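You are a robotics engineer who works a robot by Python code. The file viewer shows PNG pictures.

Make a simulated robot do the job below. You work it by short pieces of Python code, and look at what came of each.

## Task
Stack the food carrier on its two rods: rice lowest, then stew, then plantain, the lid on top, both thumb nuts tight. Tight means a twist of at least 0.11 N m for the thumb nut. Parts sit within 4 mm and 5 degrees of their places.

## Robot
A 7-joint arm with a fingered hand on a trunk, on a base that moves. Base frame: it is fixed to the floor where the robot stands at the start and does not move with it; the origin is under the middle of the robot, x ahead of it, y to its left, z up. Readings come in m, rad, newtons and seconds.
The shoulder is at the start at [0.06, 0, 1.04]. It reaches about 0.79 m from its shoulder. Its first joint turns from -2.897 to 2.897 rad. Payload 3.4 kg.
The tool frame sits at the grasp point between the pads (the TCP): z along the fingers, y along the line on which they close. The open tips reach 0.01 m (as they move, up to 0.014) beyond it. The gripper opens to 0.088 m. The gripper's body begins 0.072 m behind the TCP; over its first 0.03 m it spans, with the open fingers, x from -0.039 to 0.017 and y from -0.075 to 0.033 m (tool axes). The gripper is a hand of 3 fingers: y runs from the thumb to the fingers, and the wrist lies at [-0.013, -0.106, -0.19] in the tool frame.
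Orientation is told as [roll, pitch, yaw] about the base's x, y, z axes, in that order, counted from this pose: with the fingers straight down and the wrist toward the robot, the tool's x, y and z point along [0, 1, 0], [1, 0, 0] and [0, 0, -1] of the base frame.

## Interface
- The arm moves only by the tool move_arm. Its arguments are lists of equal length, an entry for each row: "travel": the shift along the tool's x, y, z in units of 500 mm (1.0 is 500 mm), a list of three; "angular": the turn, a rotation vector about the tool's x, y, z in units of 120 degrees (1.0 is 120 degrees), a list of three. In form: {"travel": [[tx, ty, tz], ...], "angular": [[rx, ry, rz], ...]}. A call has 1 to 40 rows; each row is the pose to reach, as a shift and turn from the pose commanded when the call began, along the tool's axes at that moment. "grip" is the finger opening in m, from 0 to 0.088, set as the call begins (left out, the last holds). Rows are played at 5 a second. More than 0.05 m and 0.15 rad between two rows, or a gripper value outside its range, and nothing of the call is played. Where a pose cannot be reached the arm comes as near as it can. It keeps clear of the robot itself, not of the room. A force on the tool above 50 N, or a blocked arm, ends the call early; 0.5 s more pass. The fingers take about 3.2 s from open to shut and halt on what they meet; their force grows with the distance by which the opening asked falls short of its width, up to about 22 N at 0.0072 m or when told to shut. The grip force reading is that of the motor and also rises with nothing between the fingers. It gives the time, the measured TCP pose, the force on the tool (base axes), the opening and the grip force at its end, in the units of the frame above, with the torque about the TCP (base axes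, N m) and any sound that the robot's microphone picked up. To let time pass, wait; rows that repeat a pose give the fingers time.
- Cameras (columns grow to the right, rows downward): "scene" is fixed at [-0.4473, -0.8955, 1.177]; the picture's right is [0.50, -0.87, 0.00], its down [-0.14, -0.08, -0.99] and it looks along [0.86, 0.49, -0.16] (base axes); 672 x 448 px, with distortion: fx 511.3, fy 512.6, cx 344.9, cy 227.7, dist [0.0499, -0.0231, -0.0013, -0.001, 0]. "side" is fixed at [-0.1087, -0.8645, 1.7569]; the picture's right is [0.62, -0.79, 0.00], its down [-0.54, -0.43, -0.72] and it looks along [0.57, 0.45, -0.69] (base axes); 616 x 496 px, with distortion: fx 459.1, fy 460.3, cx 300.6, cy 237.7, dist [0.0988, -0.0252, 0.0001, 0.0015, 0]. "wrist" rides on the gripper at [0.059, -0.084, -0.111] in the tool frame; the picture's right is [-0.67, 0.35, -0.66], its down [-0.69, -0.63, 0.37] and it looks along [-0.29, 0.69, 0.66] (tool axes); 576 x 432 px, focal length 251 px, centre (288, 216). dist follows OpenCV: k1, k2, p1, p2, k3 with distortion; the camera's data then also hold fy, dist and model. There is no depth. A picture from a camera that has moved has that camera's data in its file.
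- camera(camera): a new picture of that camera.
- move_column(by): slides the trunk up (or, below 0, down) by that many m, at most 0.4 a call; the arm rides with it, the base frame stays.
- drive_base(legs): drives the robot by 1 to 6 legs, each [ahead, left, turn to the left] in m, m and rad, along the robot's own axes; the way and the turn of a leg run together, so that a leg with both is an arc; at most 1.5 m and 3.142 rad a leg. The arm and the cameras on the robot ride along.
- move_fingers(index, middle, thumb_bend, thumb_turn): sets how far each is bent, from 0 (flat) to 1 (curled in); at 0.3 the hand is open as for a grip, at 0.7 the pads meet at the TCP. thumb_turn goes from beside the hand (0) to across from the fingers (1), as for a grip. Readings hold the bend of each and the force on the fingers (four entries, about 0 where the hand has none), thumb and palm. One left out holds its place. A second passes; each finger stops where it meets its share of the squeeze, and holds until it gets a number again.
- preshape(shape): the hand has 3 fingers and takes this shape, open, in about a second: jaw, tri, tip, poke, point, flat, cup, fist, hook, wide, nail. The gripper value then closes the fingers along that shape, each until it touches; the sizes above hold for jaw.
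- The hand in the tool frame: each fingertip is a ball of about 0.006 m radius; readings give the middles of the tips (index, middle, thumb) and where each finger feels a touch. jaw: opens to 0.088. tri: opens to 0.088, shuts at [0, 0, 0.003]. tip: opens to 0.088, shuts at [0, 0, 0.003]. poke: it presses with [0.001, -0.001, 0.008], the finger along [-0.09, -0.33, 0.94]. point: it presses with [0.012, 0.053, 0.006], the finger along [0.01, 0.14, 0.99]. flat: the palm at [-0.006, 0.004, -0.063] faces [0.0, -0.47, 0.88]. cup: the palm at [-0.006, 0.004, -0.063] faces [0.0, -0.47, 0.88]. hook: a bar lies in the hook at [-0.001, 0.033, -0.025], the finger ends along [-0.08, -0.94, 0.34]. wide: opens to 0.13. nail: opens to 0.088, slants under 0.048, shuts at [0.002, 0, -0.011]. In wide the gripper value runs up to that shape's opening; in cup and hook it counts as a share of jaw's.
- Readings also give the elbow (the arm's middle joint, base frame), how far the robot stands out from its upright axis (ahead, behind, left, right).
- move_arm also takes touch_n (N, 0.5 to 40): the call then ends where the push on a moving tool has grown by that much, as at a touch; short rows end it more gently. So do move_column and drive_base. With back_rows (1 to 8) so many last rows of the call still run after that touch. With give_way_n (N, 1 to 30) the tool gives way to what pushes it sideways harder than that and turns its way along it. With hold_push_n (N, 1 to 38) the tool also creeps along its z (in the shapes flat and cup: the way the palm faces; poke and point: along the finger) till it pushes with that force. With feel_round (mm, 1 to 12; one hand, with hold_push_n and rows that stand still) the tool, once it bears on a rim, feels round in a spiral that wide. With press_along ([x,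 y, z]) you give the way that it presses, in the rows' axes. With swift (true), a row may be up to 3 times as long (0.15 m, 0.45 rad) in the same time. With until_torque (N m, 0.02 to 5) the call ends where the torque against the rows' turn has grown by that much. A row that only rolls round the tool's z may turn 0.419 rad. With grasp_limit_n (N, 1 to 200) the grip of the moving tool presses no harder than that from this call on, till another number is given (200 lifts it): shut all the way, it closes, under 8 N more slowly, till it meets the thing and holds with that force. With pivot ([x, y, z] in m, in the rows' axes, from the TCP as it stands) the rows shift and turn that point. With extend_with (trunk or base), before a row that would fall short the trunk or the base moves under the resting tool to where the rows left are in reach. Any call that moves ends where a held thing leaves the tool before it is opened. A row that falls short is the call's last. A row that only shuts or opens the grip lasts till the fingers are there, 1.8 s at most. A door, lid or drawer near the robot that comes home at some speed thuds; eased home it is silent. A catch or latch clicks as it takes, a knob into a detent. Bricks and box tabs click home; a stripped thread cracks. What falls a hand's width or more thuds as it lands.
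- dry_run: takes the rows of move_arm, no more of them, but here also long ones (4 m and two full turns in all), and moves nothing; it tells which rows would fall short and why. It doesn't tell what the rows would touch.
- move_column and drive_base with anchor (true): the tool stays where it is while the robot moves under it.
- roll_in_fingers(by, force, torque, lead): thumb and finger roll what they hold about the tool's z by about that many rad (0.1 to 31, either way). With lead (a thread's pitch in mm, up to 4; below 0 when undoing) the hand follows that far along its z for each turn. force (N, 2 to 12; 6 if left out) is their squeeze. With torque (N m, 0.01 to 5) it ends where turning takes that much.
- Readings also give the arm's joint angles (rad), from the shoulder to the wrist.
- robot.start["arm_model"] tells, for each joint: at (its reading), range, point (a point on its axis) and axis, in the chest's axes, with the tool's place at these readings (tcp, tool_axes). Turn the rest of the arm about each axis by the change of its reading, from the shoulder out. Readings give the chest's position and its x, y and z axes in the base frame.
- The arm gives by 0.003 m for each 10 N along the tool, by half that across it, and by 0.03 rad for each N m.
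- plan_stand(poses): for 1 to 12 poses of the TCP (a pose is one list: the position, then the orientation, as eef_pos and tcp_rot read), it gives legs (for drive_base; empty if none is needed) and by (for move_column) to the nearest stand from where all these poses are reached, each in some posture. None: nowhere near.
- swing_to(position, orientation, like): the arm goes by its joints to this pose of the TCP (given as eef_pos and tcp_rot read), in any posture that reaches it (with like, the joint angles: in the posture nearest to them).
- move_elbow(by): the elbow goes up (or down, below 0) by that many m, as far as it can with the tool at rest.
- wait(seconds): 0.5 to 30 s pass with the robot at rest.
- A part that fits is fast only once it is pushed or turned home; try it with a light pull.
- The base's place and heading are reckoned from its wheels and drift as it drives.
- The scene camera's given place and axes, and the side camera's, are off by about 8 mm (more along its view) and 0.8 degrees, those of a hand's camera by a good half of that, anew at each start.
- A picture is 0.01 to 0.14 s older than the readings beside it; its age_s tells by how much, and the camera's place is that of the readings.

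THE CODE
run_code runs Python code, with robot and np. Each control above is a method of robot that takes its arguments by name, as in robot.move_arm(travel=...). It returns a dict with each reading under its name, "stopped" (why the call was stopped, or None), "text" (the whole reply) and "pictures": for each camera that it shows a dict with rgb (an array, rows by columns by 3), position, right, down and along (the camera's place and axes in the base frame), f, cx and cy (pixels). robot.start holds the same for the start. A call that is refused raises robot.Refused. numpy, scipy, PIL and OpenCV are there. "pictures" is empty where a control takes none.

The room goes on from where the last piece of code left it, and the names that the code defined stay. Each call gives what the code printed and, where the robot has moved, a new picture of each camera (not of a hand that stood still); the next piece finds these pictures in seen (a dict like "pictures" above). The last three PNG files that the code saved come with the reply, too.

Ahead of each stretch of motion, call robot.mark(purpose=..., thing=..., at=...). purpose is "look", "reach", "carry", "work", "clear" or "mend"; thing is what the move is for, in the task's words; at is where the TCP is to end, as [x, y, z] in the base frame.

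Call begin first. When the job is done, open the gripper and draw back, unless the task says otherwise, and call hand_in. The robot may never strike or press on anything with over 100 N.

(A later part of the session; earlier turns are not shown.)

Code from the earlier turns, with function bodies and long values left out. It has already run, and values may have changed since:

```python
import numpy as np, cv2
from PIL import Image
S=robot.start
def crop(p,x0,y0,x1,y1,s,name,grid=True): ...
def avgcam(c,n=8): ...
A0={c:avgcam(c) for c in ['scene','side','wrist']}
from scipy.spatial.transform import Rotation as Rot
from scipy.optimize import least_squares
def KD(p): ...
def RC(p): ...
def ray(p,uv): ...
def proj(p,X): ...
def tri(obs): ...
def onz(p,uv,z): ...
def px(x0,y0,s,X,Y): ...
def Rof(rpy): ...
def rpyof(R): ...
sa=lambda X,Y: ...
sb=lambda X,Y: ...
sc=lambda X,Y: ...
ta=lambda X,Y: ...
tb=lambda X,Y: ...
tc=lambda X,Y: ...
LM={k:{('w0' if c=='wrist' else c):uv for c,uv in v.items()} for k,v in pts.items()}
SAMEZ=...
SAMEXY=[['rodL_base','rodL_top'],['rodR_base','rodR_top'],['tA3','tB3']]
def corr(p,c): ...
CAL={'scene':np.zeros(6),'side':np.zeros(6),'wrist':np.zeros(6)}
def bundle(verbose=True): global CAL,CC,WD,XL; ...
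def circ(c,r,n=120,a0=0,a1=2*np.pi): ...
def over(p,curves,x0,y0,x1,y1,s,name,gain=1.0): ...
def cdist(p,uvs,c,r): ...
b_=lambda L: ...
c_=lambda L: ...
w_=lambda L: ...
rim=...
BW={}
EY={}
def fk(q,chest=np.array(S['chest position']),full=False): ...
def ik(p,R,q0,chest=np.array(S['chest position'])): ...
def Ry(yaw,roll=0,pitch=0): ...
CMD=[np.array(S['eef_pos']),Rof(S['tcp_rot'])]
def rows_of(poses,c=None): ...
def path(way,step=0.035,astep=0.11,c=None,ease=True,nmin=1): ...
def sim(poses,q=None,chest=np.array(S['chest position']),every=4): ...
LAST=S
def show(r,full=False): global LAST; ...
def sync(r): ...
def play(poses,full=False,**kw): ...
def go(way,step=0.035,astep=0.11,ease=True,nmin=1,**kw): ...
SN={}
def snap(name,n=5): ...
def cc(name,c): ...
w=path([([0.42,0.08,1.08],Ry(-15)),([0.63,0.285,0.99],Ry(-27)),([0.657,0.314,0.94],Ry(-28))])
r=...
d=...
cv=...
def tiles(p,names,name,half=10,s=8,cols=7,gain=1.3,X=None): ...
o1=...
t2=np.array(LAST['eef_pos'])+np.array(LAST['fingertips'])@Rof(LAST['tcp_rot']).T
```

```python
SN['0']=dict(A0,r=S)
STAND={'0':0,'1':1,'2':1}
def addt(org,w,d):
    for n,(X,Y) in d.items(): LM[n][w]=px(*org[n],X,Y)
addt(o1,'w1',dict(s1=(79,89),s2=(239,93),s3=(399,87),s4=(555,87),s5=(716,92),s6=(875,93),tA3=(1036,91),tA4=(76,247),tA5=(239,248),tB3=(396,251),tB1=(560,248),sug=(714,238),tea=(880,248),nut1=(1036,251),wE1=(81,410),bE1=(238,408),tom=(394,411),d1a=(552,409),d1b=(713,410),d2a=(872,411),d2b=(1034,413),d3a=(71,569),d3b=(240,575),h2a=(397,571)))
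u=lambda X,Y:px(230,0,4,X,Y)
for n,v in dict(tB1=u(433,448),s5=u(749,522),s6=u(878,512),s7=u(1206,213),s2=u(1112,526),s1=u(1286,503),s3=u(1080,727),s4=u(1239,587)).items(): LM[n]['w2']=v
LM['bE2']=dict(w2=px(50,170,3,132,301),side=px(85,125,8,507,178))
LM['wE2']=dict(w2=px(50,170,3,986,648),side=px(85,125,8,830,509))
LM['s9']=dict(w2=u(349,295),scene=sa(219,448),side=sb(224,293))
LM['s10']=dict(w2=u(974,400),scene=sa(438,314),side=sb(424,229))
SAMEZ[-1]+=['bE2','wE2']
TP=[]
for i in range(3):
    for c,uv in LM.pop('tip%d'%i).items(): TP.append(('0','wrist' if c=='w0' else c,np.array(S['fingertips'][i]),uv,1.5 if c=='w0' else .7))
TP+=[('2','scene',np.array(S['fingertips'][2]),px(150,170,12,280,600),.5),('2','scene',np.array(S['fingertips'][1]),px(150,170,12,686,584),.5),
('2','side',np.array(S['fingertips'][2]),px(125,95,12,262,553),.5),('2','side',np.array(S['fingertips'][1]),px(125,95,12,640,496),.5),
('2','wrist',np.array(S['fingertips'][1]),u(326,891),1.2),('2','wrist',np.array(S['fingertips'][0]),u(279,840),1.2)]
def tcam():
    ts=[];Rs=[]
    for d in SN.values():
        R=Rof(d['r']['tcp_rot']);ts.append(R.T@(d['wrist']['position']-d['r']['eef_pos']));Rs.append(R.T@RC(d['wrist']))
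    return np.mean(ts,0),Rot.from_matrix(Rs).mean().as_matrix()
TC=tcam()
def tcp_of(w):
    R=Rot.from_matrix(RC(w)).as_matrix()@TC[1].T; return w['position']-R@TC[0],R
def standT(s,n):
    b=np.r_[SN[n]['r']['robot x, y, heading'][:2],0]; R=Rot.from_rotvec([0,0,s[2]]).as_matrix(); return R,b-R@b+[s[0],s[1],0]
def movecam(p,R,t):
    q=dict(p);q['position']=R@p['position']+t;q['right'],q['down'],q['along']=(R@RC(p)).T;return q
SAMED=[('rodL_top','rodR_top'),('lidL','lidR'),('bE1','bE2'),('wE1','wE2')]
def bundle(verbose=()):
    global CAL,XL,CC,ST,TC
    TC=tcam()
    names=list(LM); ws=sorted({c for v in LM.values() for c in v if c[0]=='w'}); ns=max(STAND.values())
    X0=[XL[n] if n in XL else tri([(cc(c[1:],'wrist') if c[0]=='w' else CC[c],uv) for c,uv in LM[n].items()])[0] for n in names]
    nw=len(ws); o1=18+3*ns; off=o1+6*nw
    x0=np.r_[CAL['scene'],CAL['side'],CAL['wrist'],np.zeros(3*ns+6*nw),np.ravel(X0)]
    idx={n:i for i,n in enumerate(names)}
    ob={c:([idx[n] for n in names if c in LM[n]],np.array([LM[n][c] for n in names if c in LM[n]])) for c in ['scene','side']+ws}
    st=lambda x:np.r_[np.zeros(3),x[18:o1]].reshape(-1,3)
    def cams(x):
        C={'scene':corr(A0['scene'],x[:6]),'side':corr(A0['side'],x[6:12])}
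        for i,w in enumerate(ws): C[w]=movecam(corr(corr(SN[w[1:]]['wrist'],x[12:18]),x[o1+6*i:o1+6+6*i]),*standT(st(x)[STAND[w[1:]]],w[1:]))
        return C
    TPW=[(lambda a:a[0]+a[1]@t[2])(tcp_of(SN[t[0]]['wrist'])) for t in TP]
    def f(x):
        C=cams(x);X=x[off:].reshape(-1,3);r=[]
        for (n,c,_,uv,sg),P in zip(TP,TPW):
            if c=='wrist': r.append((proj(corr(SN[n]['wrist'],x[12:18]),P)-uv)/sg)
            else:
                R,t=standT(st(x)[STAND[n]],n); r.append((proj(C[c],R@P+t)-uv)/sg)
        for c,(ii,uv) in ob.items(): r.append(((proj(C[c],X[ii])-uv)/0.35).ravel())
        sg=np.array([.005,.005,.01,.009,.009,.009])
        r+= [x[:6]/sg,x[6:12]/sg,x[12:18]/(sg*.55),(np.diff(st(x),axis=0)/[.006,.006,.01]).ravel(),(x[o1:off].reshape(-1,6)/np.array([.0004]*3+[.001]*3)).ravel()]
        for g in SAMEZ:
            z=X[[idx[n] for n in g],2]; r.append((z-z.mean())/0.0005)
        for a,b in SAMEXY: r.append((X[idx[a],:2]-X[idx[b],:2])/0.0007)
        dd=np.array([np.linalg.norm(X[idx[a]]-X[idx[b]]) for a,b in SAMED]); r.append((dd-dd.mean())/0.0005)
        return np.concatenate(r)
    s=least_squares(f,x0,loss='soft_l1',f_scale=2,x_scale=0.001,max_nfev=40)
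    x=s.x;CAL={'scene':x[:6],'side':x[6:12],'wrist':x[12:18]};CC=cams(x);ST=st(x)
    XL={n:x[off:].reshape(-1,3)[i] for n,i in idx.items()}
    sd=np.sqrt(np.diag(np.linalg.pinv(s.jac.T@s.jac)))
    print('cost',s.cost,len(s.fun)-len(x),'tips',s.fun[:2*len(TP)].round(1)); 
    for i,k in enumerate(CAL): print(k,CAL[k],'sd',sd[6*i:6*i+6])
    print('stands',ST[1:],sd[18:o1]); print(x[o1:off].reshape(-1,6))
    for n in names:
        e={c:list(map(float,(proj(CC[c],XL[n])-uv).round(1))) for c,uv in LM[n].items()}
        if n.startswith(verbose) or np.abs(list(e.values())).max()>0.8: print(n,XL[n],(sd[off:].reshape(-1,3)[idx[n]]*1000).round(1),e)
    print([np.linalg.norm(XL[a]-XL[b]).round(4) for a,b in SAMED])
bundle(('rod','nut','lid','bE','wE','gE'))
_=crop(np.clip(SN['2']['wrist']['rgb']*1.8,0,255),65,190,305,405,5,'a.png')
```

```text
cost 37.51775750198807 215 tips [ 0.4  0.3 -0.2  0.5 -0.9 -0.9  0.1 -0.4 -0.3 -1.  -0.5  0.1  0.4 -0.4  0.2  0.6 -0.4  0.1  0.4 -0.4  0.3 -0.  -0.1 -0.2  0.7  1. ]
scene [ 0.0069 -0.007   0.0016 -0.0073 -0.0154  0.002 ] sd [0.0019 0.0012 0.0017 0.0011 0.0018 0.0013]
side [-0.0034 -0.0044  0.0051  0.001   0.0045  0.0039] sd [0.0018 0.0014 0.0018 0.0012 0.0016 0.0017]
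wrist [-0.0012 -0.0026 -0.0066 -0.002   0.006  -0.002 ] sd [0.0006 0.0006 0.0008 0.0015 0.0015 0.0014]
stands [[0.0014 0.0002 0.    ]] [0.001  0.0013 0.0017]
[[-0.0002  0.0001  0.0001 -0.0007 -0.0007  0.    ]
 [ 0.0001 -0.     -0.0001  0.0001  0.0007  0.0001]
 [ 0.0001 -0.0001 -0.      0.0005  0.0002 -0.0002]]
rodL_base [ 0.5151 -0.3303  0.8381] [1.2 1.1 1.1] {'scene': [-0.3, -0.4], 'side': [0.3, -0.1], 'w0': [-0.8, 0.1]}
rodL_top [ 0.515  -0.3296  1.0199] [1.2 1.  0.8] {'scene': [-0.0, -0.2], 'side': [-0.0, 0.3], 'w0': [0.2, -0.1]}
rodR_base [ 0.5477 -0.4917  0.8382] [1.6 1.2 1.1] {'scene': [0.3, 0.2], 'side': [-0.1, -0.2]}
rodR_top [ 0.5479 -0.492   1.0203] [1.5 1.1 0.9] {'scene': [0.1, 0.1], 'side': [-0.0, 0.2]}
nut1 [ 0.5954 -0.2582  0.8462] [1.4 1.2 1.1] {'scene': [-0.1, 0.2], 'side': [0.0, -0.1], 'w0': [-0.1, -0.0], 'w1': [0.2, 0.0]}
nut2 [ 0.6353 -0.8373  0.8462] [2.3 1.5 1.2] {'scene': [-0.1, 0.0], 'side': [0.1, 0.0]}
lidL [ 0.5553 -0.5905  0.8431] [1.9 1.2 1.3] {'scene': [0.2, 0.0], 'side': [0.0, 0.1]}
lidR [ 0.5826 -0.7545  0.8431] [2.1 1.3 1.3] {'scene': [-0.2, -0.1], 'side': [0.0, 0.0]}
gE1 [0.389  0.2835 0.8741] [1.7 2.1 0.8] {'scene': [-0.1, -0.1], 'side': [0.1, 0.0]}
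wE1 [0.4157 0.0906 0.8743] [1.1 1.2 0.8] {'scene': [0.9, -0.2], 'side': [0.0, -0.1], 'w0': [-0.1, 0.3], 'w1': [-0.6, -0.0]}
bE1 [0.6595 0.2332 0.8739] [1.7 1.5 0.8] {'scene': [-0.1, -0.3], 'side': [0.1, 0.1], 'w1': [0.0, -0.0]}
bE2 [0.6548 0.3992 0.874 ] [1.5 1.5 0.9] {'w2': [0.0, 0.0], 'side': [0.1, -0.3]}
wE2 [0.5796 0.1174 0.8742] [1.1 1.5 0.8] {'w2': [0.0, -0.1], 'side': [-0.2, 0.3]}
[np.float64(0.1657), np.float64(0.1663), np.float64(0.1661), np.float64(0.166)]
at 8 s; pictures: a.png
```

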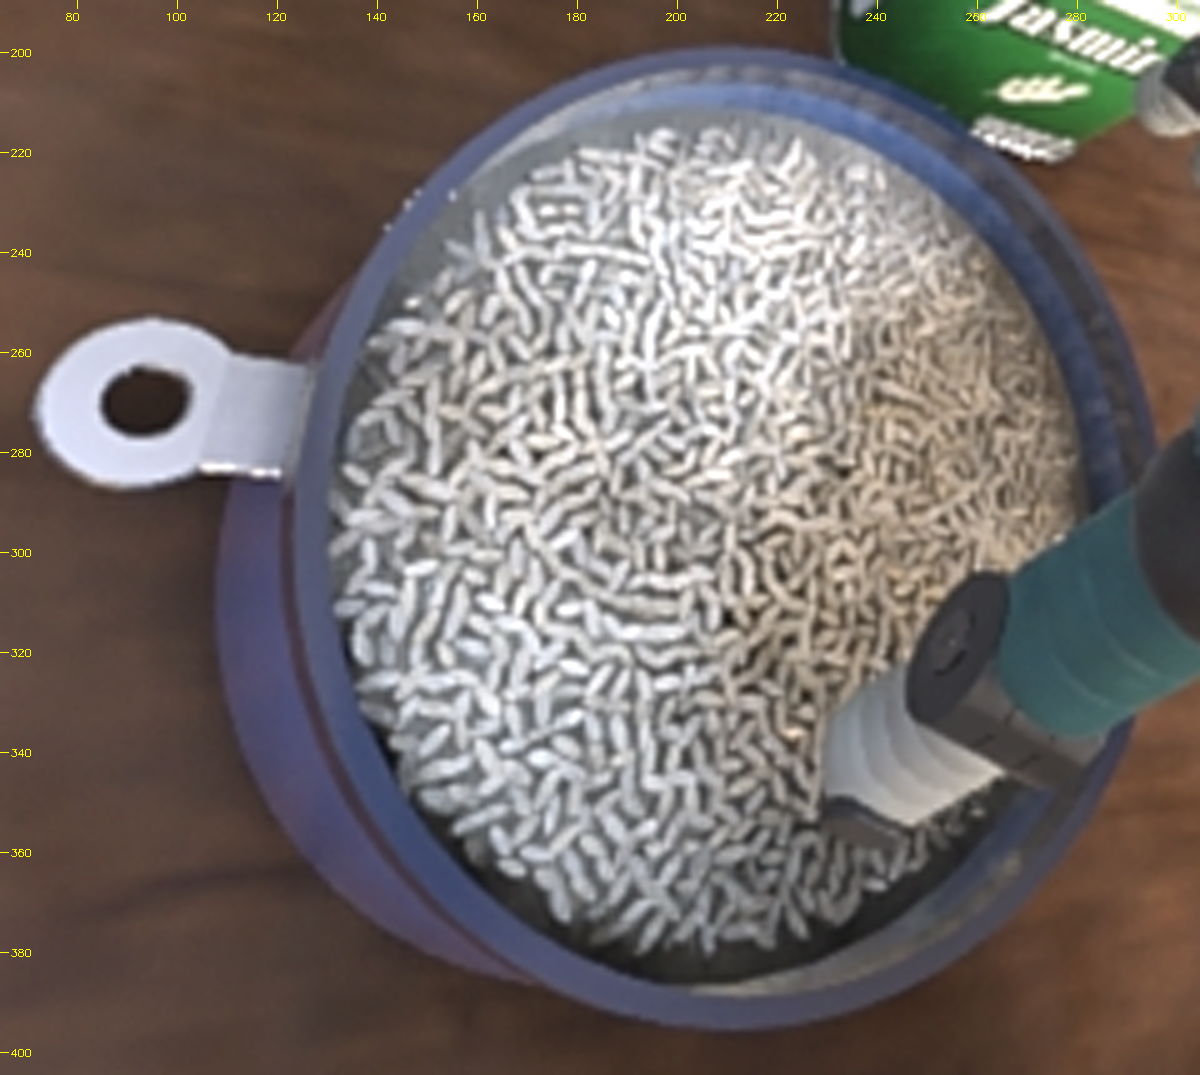

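```python
def raycirc(p,uvs,c,R,Rm=np.eye(3)):
    out=[]
    for uv in uvs:
        o,d=ray(p,uv); o=Rm.T@(o-c); d=Rm.T@d
        X=o-d*o[2]/d[2]; sg=np.sign(np.hypot(*X[:2])-R)
        for i in range(25):
            Q=np.r_[X[:2]/np.hypot(*X[:2])*R,0]; X=o+d*((Q-o)@d)
        out.append(sg*np.linalg.norm(X-Q))
    return np.array(out)
v=lambda L:[np.array(px(65,190,5,*a)) for a in L]
outer=v([(388,228),(470,143),(560,88),(650,57),(740,47),(830,58),(930,105),(1020,185),(1100,300),(1155,435),(1120,755),(1060,860),(960,960),(860,1011),(740,1030),(620,1015),(480,935),(385,815),(325,690),(296,560),(303,430),(340,305)])
inner=v([(400,250),(480,160),(560,110),(650,77),(352,350),(329,500),(337,630),(420,800),(520,910),(620,968),(740,996),(860,978),(960,918)])
food=v([(600,128),(700,108),(780,108),(880,138),(960,210),(1030,310),(1075,420),(1088,500)])
w=CC['w2']
def f(x): return np.r_[raycirc(w,outer,x[:3],x[3])-x[4],raycirc(w,inner,x[:3],x[3])+x[4],0.0005*np.concatenate([cdist(CC[c],a,x[:3],x[3]) for c,a in rim['rice'].items()]),2*(np.linalg.norm(XL['bE2'][:2]-x[:2])-0.083)]
s=least_squares(f,[0.657,0.316,0.886,0.0665,0.002],x_scale=.001,diff_step=1e-4);print(s.x,(s.fun*1000).round(1))
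rice=s.x
for z in (0.868,0.870,0.872,0.874): print(z,[np.linalg.norm(onz(w,a,z)[:2]-rice[:2]).round(4) for a in food])
print('hole',[np.linalg.norm(onz(w,a,0.874)-XL['bE2']).round(4) for a in v([(101,405),(192,398),(148,367),(142,437)])],[np.linalg.norm(onz(w,a,0.874)-XL['bE2']).round(4) for a in v([(35,412),(150,319),(130,487)])])
for z in (.835,.838): print('bottom',[np.linalg.norm(onz(w,a,z)[:2]-rice[:2]).round(4) for a in v([(217,600),(240,750),(320,880),(450,965),(320,320)])])
for k,vv in rim.items():
    s=least_squares(lambda x:np.concatenate([cdist(CC[c],a,x[:3],x[3]) for c,a in vv.items()]),BW[k],x_scale=0.001,diff_step=1e-4); BW[k]=s.x; print(k,s.x)
print(tcp_of(SN['2']['wrist'])[0],np.degrees(rpyof(tcp_of(SN['2']['wrist'])[1])),TC)
```

```text
[0.6578 0.316  0.8862 0.0671 0.0016] [ 0.2  0.  -0.2 -0.   0.4  0.8 -0.  -1.3 -1.5  0.1  0.1  0.5  0.9  0.9  0.5  0.5 -0.2 -1.1 -0.9 -0.3 -0.1  0.4  0.7  0.7  0.2  0.2  0.5 -0.3 -0.1 -1.2 -0.9
 -0.5  0.3  0.6 -0.3 -0.2 -0.4 -0.5 -0.3 -0.1  0.   0.1  0.2  0.2  0.1  0.1 -0.2 -0.2 -0.2 -0.3 -0.3  0.2  0.2  0.2  0.2  0.4]
0.868 [np.float64(0.0646), np.float64(0.0659), np.float64(0.0679), np.float64(0.07), np.float64(0.0678), np.float64(0.0664), np.float64(0.0667), np.float64(0.0667)]
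0.87 [np.float64(0.0641), np.float64(0.065), np.float64(0.0668), np.float64(0.0686), np.float64(0.0661), np.float64(0.0647), np.float64(0.0649), np.float64(0.0649)]
0.872 [np.float64(0.0636), np.float64(0.0642), np.float64(0.0657), np.float64(0.0672), np.float64(0.0645), np.float64(0.0629), np.float64(0.0632), np.float64(0.0632)]
0.874 [np.float64(0.0631), np.float64(0.0634), np.float64(0.0647), np.float64(0.0658), np.float64(0.0629), np.float64(0.0611), np.float64(0.0614), np.float64(0.0615)]
hole [np.float64(0.004), np.float64(0.0045), np.float64(0.0041), np.float64(0.0041)] [np.float64(0.0098), np.float64(0.01), np.float64(0.0098)]
bottom [np.float64(0.0678), np.float64(0.0683), np.float64(0.0686), np.float64(0.0685), np.float64(0.0673)]
bottom [np.float64(0.0683), np.float64(0.0688), np.float64(0.0689), np.float64(0.0686), np.float64(0.0674)]
stew [0.498  0.1034 0.8854 0.0672]
plan [0.4723 0.2895 0.8866 0.067 ]
rice [0.6571 0.3154 0.8848 0.0662]
[0.6588 0.3114 0.9421] [  0.1574   0.028  -27.8642] (array([ 0.0585, -0.0856, -0.1106]), array([[-0.6703, -0.6852, -0.285 ],
       [ 0.3478, -0.6294,  0.695 ],
       [-0.6555,  0.3667,  0.6602]]))
at 8 s; pictures: none, as the robot has not moved
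```

```python
r=robot.move_fingers(index=0.245,middle=0.255,thumb_bend=0.255); show(r,True)
snap('3'); STAND['3']=1
_=crop(np.clip(SN['3']['wrist']['rgb']*1.6,0,255),200,160,400,390,4,'a.png')
```

```text
clock: 8.6
eef_pos: [0.6597, 0.3122, 0.942]
tcp_rot: [0.003, -0.002, -0.486]
ft_force: [-0.3, 0.6, 0.2]
mean force: [-0.2, 0.09, 0.24]
wrist_torque: [0.03, 0.0, -0.02]
gripper_width: 0.0939
gripper_force: 0.1
shape: fingers
bend: [0.25, 0.25, 0.22, 0.97]
finger forces: [0.1, 0.1, 0.0, 0.0, 0.0, 0.1]
fingertips: [[0.0064, 0.0546, 0.0001], [-0.0094, 0.0573, 0.0017], [0.0, -0.0541, 0.0002]]
joint angles: [2.065, -1.271, 1.702, 1.077, 0.906, 1.04, 0.59]
elbow: [0.2473, 0.3123, 1.1101]
trunk travel left (down, up): [-0.513, 0.077]
robot x, y, heading: [0.0387, 0.1079, 0.002]
stands out: [0.679, 0.272, 0.324, 0.266]
chest position: [0.0393, 0.1098, 1.0383]
chest axes: [[1.0, -0.0001, 0.0001], [0.0001, 1.0, -0.0012], [-0.0001, 0.0012, 1.0]]
at 9 s; pictures: scene, wrist, side, a.png
```

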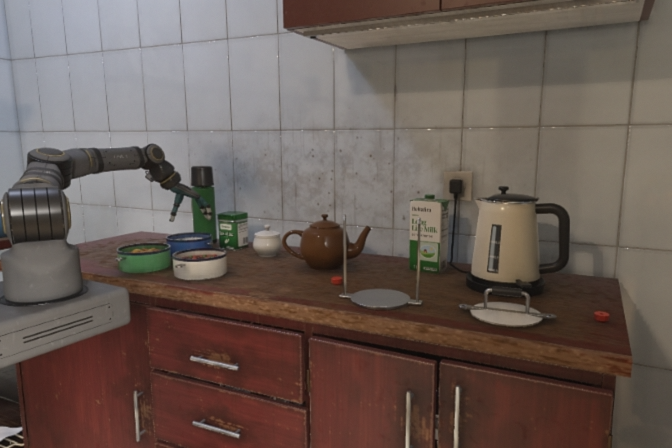

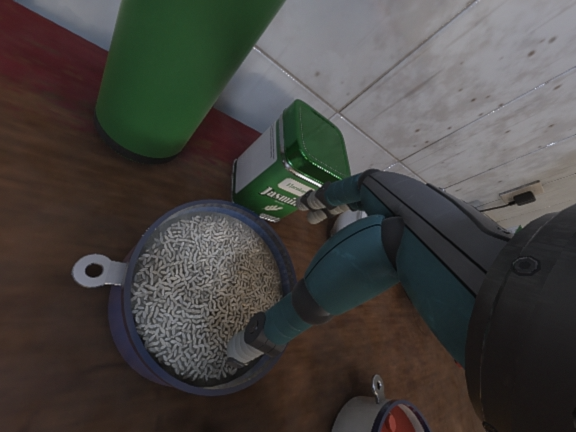

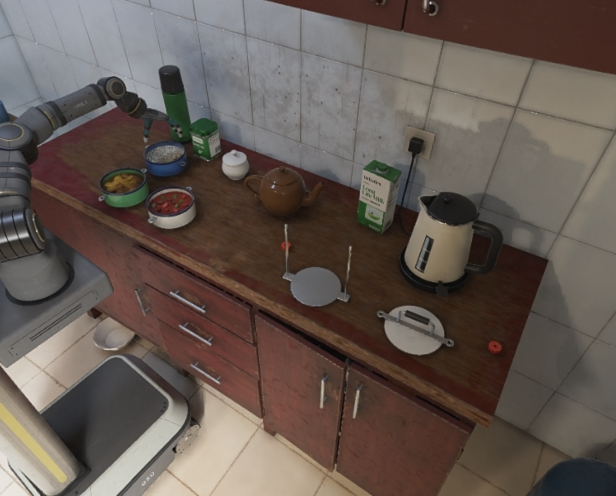

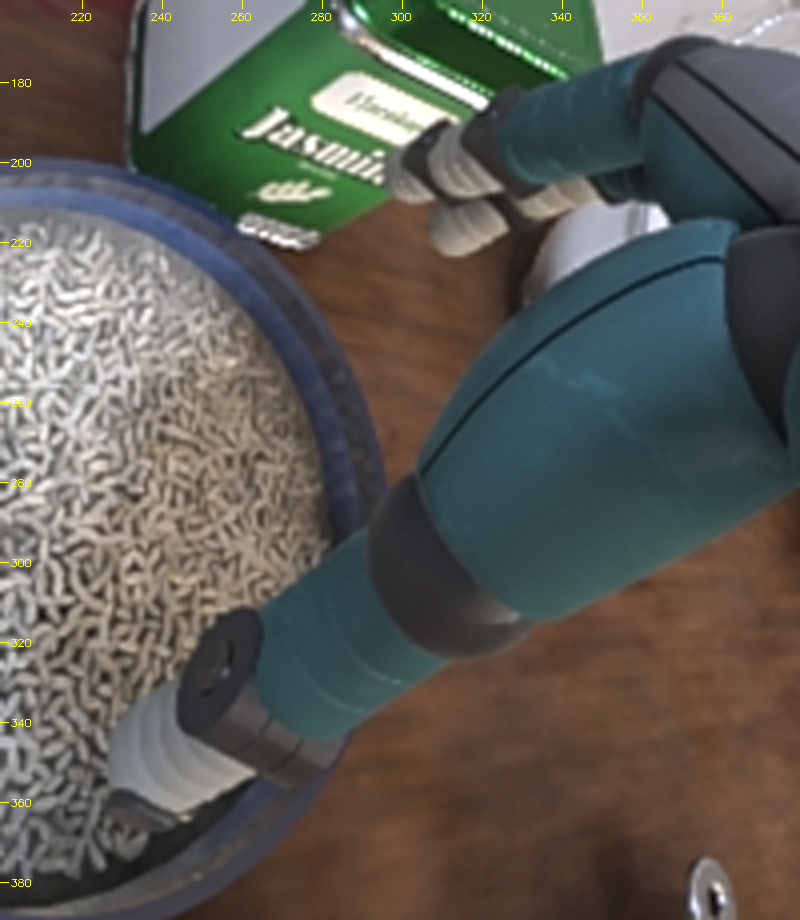

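```python
def csync():
    p,R=tcp_of(robot.camera(camera='wrist')['pictures']['wrist']); 
    print('   csync',p,np.degrees(rpyof(R)).round(2),'d',((p-CMD[0])*1000).round(1),np.degrees(Rot.from_matrix(R@CMD[1].T).as_rotvec()).round(2)); CMD[0]=p;CMD[1]=R
csync()
R=Ry(-28.4); tgt=np.array([0.6561,0.3158,0.8805])-R@np.array([-0.0008,0.001,0])
go([(tgt+[0,0,0.02],R)],step=0.015)
go([(tgt,R)],step=0.004,touch_n=2.5,full=True); snap('4');STAND['4']=1
print(tcp_of(SN['4']['wrist'])[0])
_=crop(np.clip(SN['4']['wrist']['rgb']*1.6,0,255),100,130,400,420,4,'a.png')
_=crop(np.clip(SN['4']['scene']['rgb']*1.5,0,255),150,190,230,270,10,'b.png')
```

```text
csync [0.6588 0.3114 0.9422] [  0.16   0.02 -27.87] d [-0.9 -0.8  0.3] [ 0.06  0.13 -0.02]
t 10.1 stop None pos [0.6543, 0.3182, 0.9] rot [  0.11  -0.17 -28.36] F [-0.7, -0.1, -0.7] T [0.02, 0.0, 0.01] w 0.094 0.0 ff [0.0, 0.1, 0.1, 0.0, 0.0, 0.0]
   cmd [0.6556 0.317  0.9005] [  0.    0.  -28.4] q [2.053, -1.269, 1.838, 1.121, 0.799, 0.929, 0.67]
clock: 12.1
eef_pos: [0.6549, 0.3185, 0.8791]
tcp_rot: [0.004, -0.003, -0.495]
ft_force: [0.9, -0.2, -0.5]
wrist_torque: [-0.02, 0.01, -0.02]
gripper_width: 0.094
gripper_force: 0.0
shape: fingers
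bend: [0.25, 0.25, 0.21, 0.97]
finger forces: [0.0, 0.0, 0.0, 0.0, 0.0, 0.0]
fingertips: [[0.0064, 0.0546, 0.0001], [-0.0094, 0.0573, 0.0017], [0.0, -0.0541, 0.0002]]
joint angles: [2.065, -1.265, 1.915, 1.133, 0.738, 0.869, 0.707]
elbow: [0.2468, 0.3162, 1.1059]
joints allow a turn about the tool's z of: [0.524, -1.92]
trunk travel left (down, up): [-0.513, 0.077]
robot x, y, heading: [0.0387, 0.1079, 0.002]
stands out: [0.676, 0.272, 0.33, 0.266]
chest position: [0.0393, 0.1098, 1.0382]
chest axes: [[1.0, -0.0001, 0.0], [0.0001, 1.0, -0.0012], [0.0, 0.0012, 1.0]]
[0.6561 0.3177 0.8812]
at 12 s; pictures: scene, wrist, side, a.png, b.png
```

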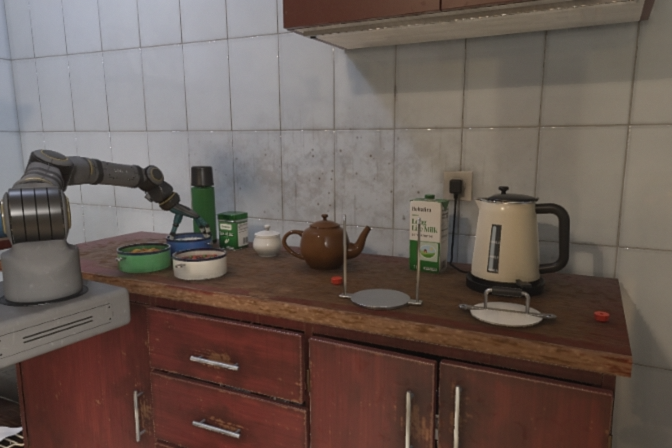

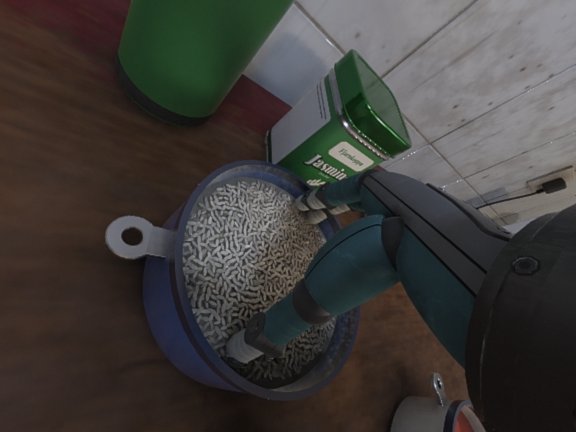

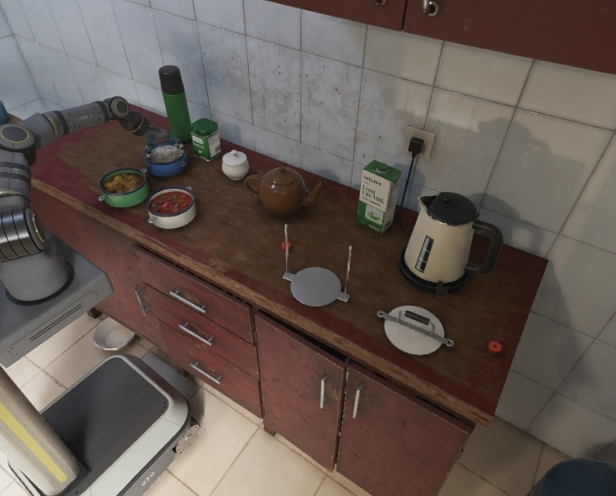

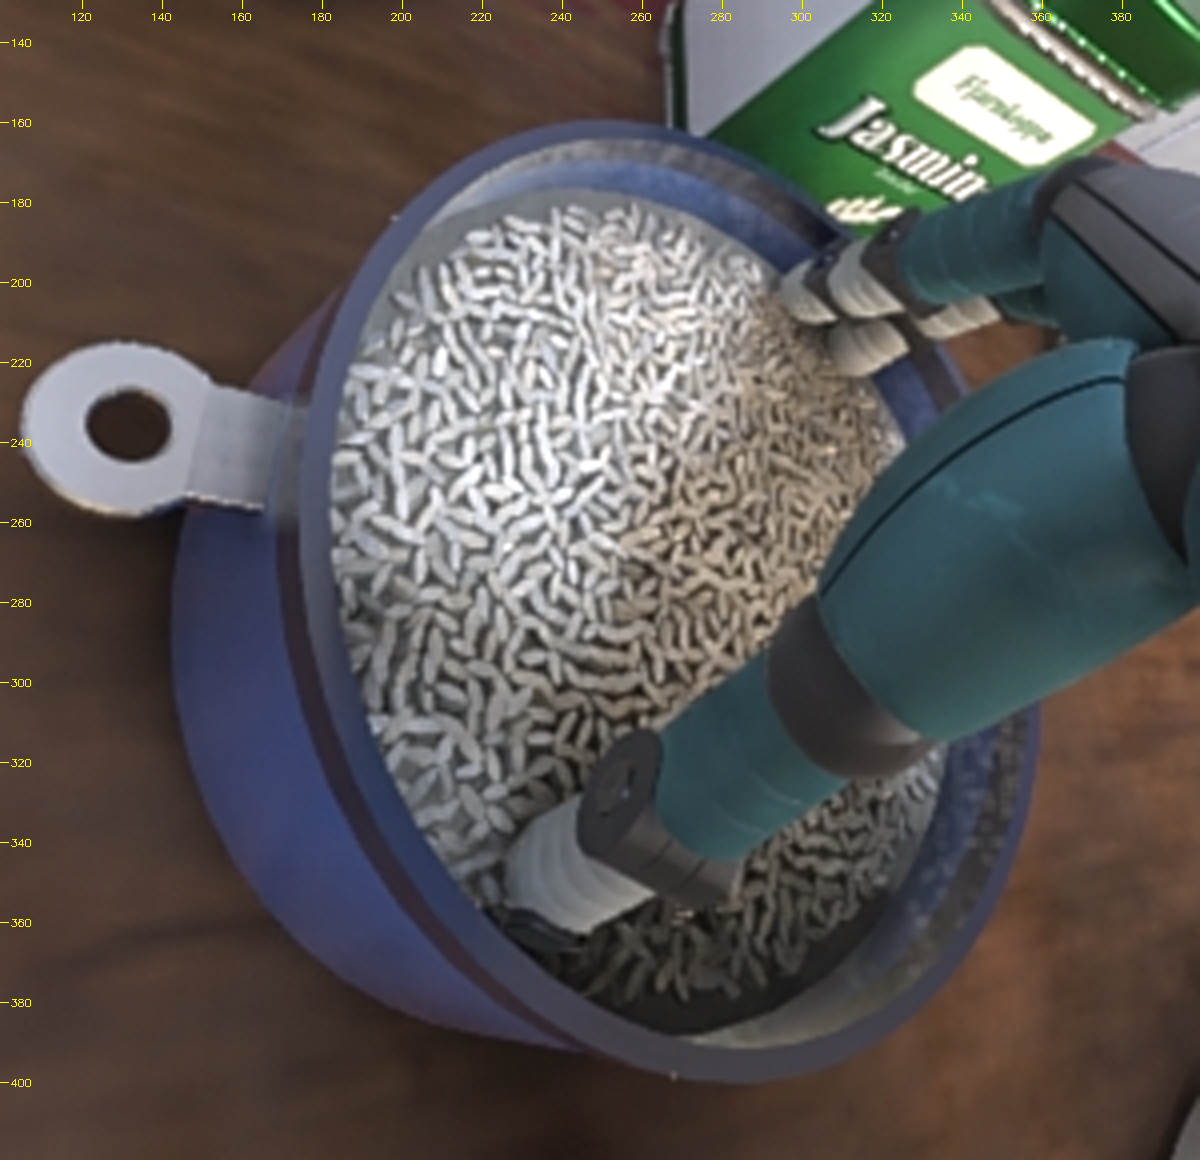

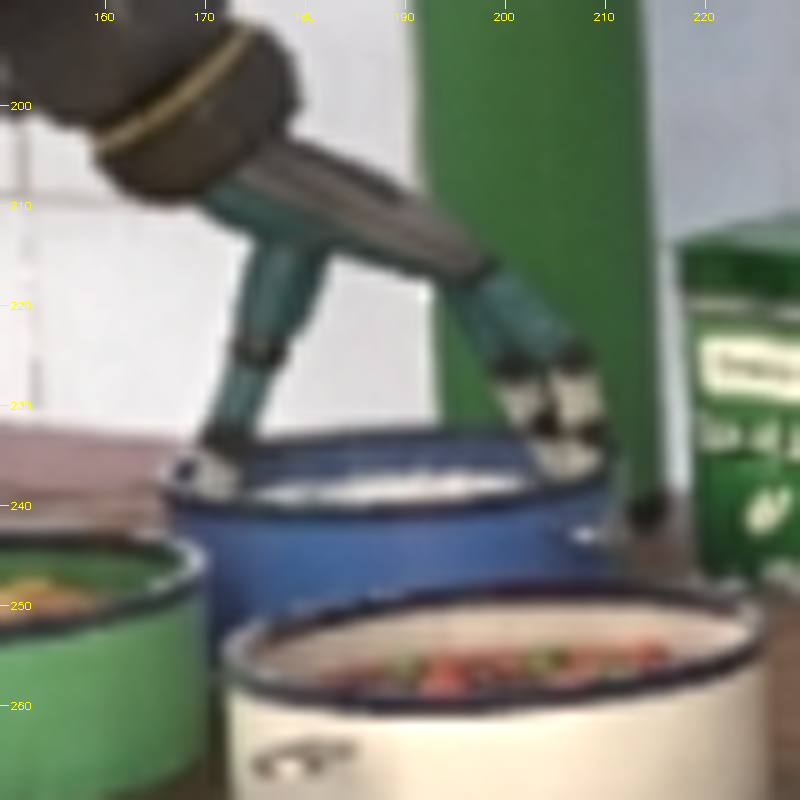

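```python
r=robot.move_fingers(index=0.19,middle=0.228,thumb_bend=0.19); show(r,True)
```

```text
clock: 13.7
eef_pos: [0.6555, 0.3167, 0.8794]
tcp_rot: [0.002, -0.004, -0.495]
ft_force: [1.2, 0.1, 0.8]
mean force: [-0.36, 0.09, -0.06]
wrist_torque: [-0.03, -0.03, -0.03]
gripper_width: 0.1019
gripper_force: 1.3
shape: fingers
bend: [0.21, 0.24, 0.1, 1.0]
finger forces: [0.4, 0.0, 0.0, 0.0, 1.5, 0.1]
fingertips: [[0.0069, 0.0603, -0.0021], [-0.011, 0.0584, 0.0025], [-0.0038, -0.056, -0.0028]]
touch: [[0.0097, 0.0661, 0.0004], -, [-0.0009, -0.0638, 0.0021]]
joint angles: [2.065, -1.265, 1.913, 1.133, 0.737, 0.869, 0.709]
elbow: [0.2491, 0.3133, 1.1029]
trunk travel left (down, up): [-0.513, 0.077]
robot x, y, heading: [0.0387, 0.1079, 0.002]
stands out: [0.681, 0.272, 0.33, 0.266]
chest position: [0.0395, 0.1098, 1.0382]
chest axes: [[1.0, -0.0002, -0.0001], [0.0002, 1.0, -0.0011], [0.0001, 0.0011, 1.0]]
at 14 s; pictures: scene, wrist, side
```

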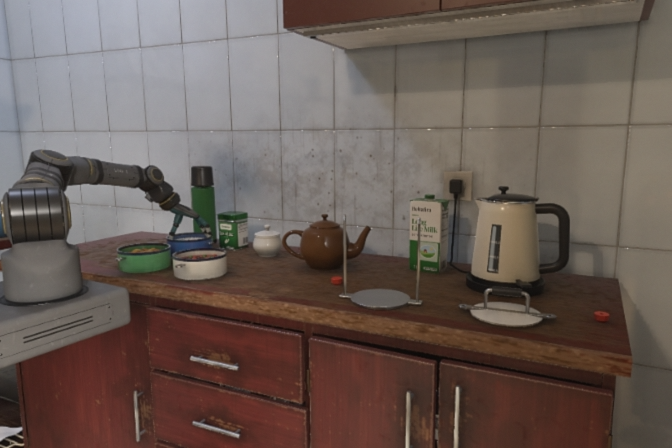

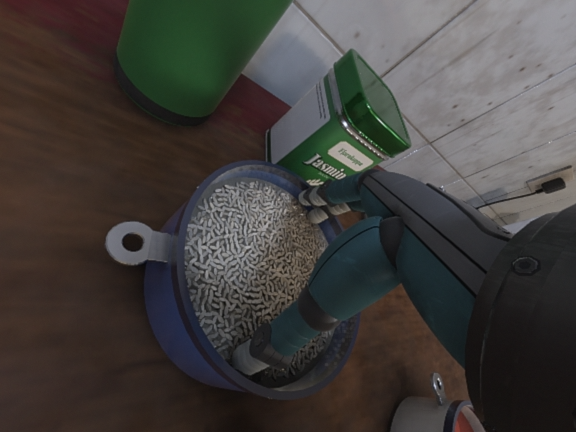

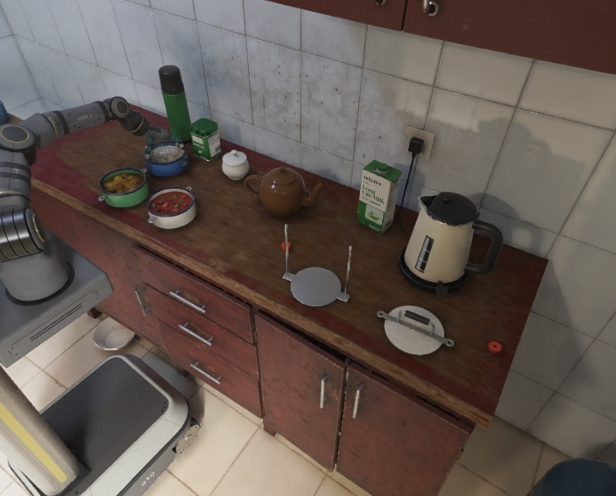

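```python
r=robot.move_fingers(index=0.16,middle=0.17,thumb_bend=0.16); show(r,True)
snap('5');STAND['5']=1
_=crop(np.clip(SN['5']['wrist']['rgb']*1.6,0,255),100,130,400,420,4,'a.png')
```

```text
clock: 15.1
eef_pos: [0.6555, 0.3188, 0.8799]
tcp_rot: [0.002, -0.003, -0.493]
ft_force: [0.5, 0.8, -0.1]
mean force: [0.1, 0.46, 0.06]
wrist_torque: [0.04, 0.13, 0.03]
gripper_width: 0.1015
gripper_force: 4.4
shape: fingers
bend: [0.18, 0.19, 0.13, 1.0]
finger forces: [0.0, 5.0, 0.0, 0.0, 5.0, 0.0]
fingertips: [[0.0071, 0.0633, -0.0056], [-0.0122, 0.0655, 0.0001], [-0.0128, -0.0517, -0.0014]]
touch: [-, [-0.0087, 0.0724, -0.0019], [-0.0081, -0.0575, -0.0032]]
joint angles: [2.065, -1.264, 1.915, 1.134, 0.738, 0.867, 0.705]
elbow: [0.2467, 0.3137, 1.1052]
trunk travel left (down, up): [-0.513, 0.077]
robot x, y, heading: [0.0387, 0.1079, 0.002]
stands out: [0.684, 0.272, 0.33, 0.266]
chest position: [0.0394, 0.1099, 1.0382]
chest axes: [[1.0, -0.0001, 0.0], [0.0001, 1.0, -0.0013], [0.0001, 0.0013, 1.0]]
at 15 s; pictures: scene, wrist, side, a.png
```

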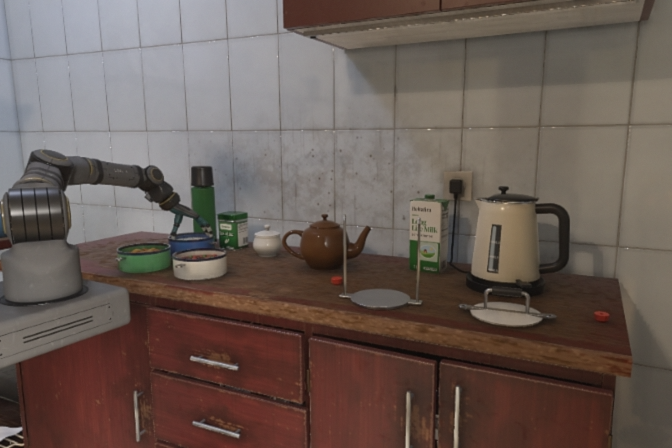

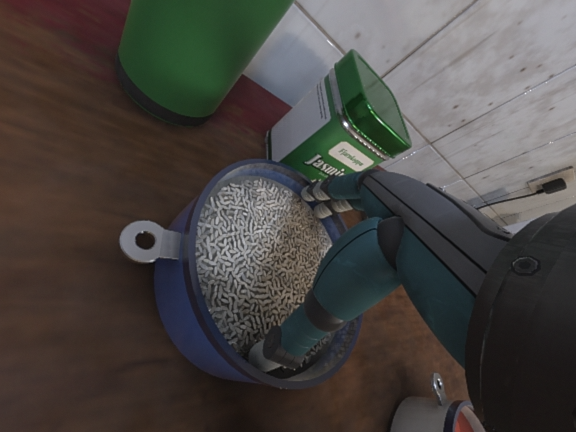

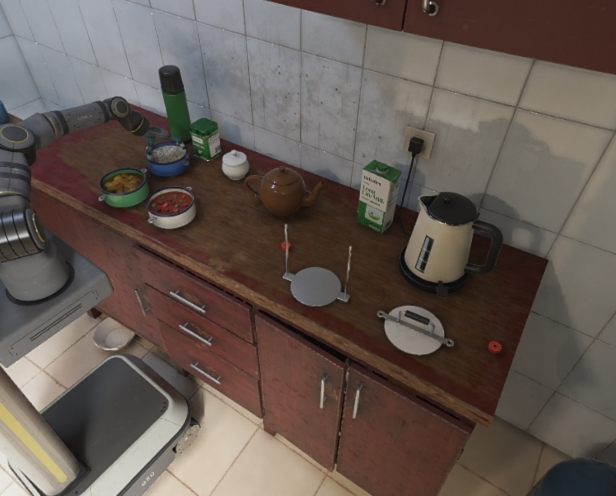

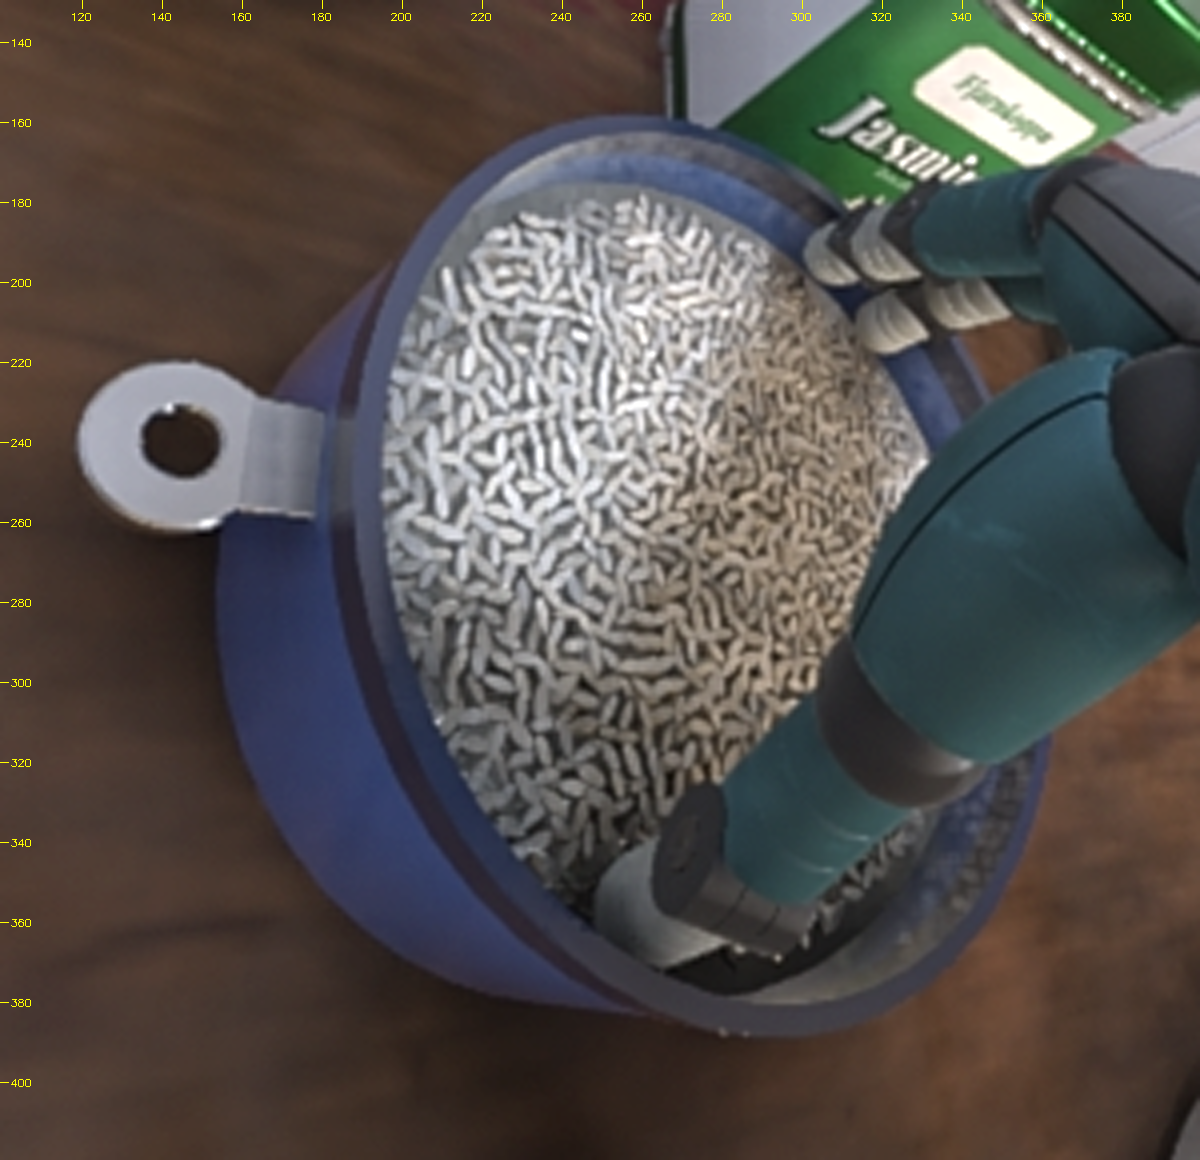

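```python
robot.mark(purpose='mend',thing='rice bowl',at=[0.659,0.308,0.90])
R=CMD[1]; pz=CMD[0].copy()
pc=pz+R@np.array([-0.005,0.006,0])
play([(pz,R),(pz,R),(pz+(pc-pz)*0.5,R),(pc,R)],grip=0.088,full=True)
if max(LAST['finger forces'])<1:
    go([(pc+[0,0,0.02],R)],step=0.01)
    show(robot.preshape(shape='wide'),True)
    snap('6');STAND['6']=1
    _=crop(np.clip(SN['6']['wrist']['rgb']*1.6,0,255),80,130,380,420,4,'a.png')
    _=crop(np.clip(SN['6']['scene']['rgb']*1.5,0,255),150,190,230,270,10,'b.png')
```

```text
clock: 16.5
eef_pos: [0.6579, 0.3115, 0.8807]
tcp_rot: [0.002, -0.004, -0.495]
ft_force: [-0.3, 1.6, -0.7]
wrist_torque: [0.01, -0.01, 0.0]
gripper_width: 0.0817
gripper_force: 0.0
shape: jaw
bend: [0.17, 0.2, 0.04, 1.0]
finger forces: [2.9, 1.2, 0.0, 0.0, 3.1, 0.1]
fingertips: [[0.0072, 0.0638, -0.0056], [-0.0119, 0.0638, 0.0013], [-0.0098, -0.0533, -0.0015]]
touch: [[0.0056, 0.0697, -0.0031], [-0.0089, 0.0706, -0.0008], [-0.0063, -0.0604, -0.0037]]
joint angles: [2.075, -1.258, 1.916, 1.141, 0.742, 0.859, 0.689]
elbow: [0.2499, 0.3143, 1.1102]
joints allow a turn about the tool's z of: [0.524, -1.92]
trunk travel left (down, up): [-0.513, 0.077]
robot x, y, heading: [0.0387, 0.1079, 0.002]
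stands out: [0.687, 0.272, 0.323, 0.266]
chest position: [0.0393, 0.11, 1.0382]
chest axes: [[1.0, 0.0, 0.0001], [0.0, 1.0, -0.0013], [-0.0001, 0.0013, 1.0]]
at 17 s; pictures: scene, wrist, side
```

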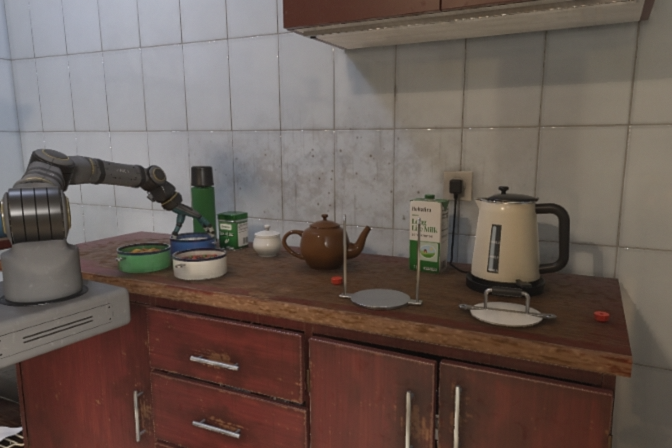

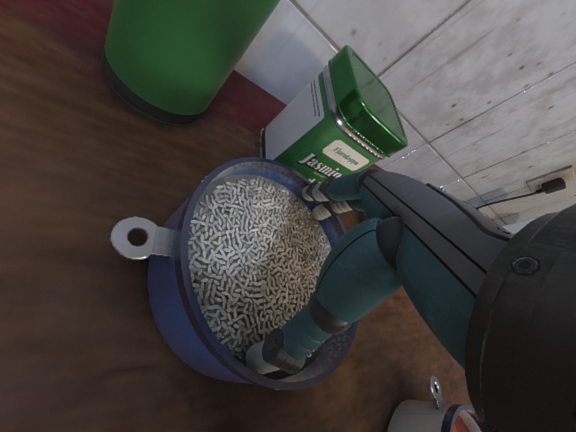

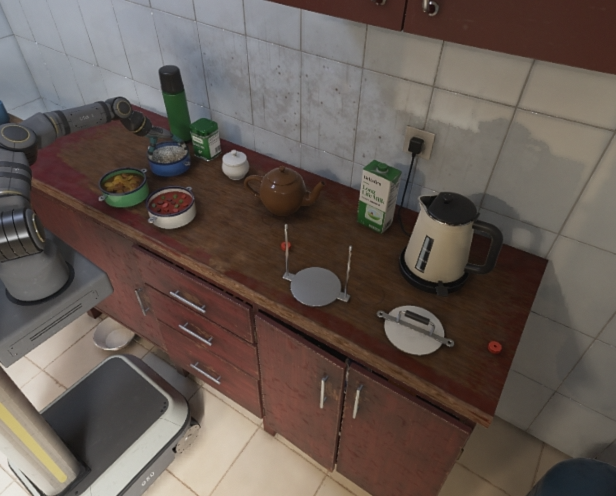

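```python
show(robot.preshape(shape='jaw'),True)
```

```text
clock: 19.5
eef_pos: [0.658, 0.3113, 0.8808]
tcp_rot: [0.002, -0.004, -0.495]
ft_force: [0.1, -0.3, -0.4]
wrist_torque: [0.02, -0.01, -0.03]
gripper_width: 0.0821
gripper_force: 0.1
shape: jaw
bend: [0.32, 0.3, 0.33, 0.97]
finger forces: [0.0, 0.0, 0.0, 0.0, 0.3, 0.0]
fingertips: [[0.0043, 0.0475, 0.0025], [-0.0086, 0.0496, 0.0022], [0.0, -0.0496, 0.0005]]
joint angles: [2.077, -1.258, 1.916, 1.14, 0.74, 0.86, 0.689]
elbow: [0.2488, 0.3097, 1.1097]
trunk travel left (down, up): [-0.513, 0.077]
robot x, y, heading: [0.0387, 0.1079, 0.002]
stands out: [0.674, 0.272, 0.323, 0.266]
chest position: [0.0394, 0.1098, 1.0382]
chest axes: [[1.0, -0.0001, 0.0], [0.0001, 1.0, -0.0012], [0.0, 0.0012, 1.0]]
at 20 s; pictures: scene, wrist, side
```

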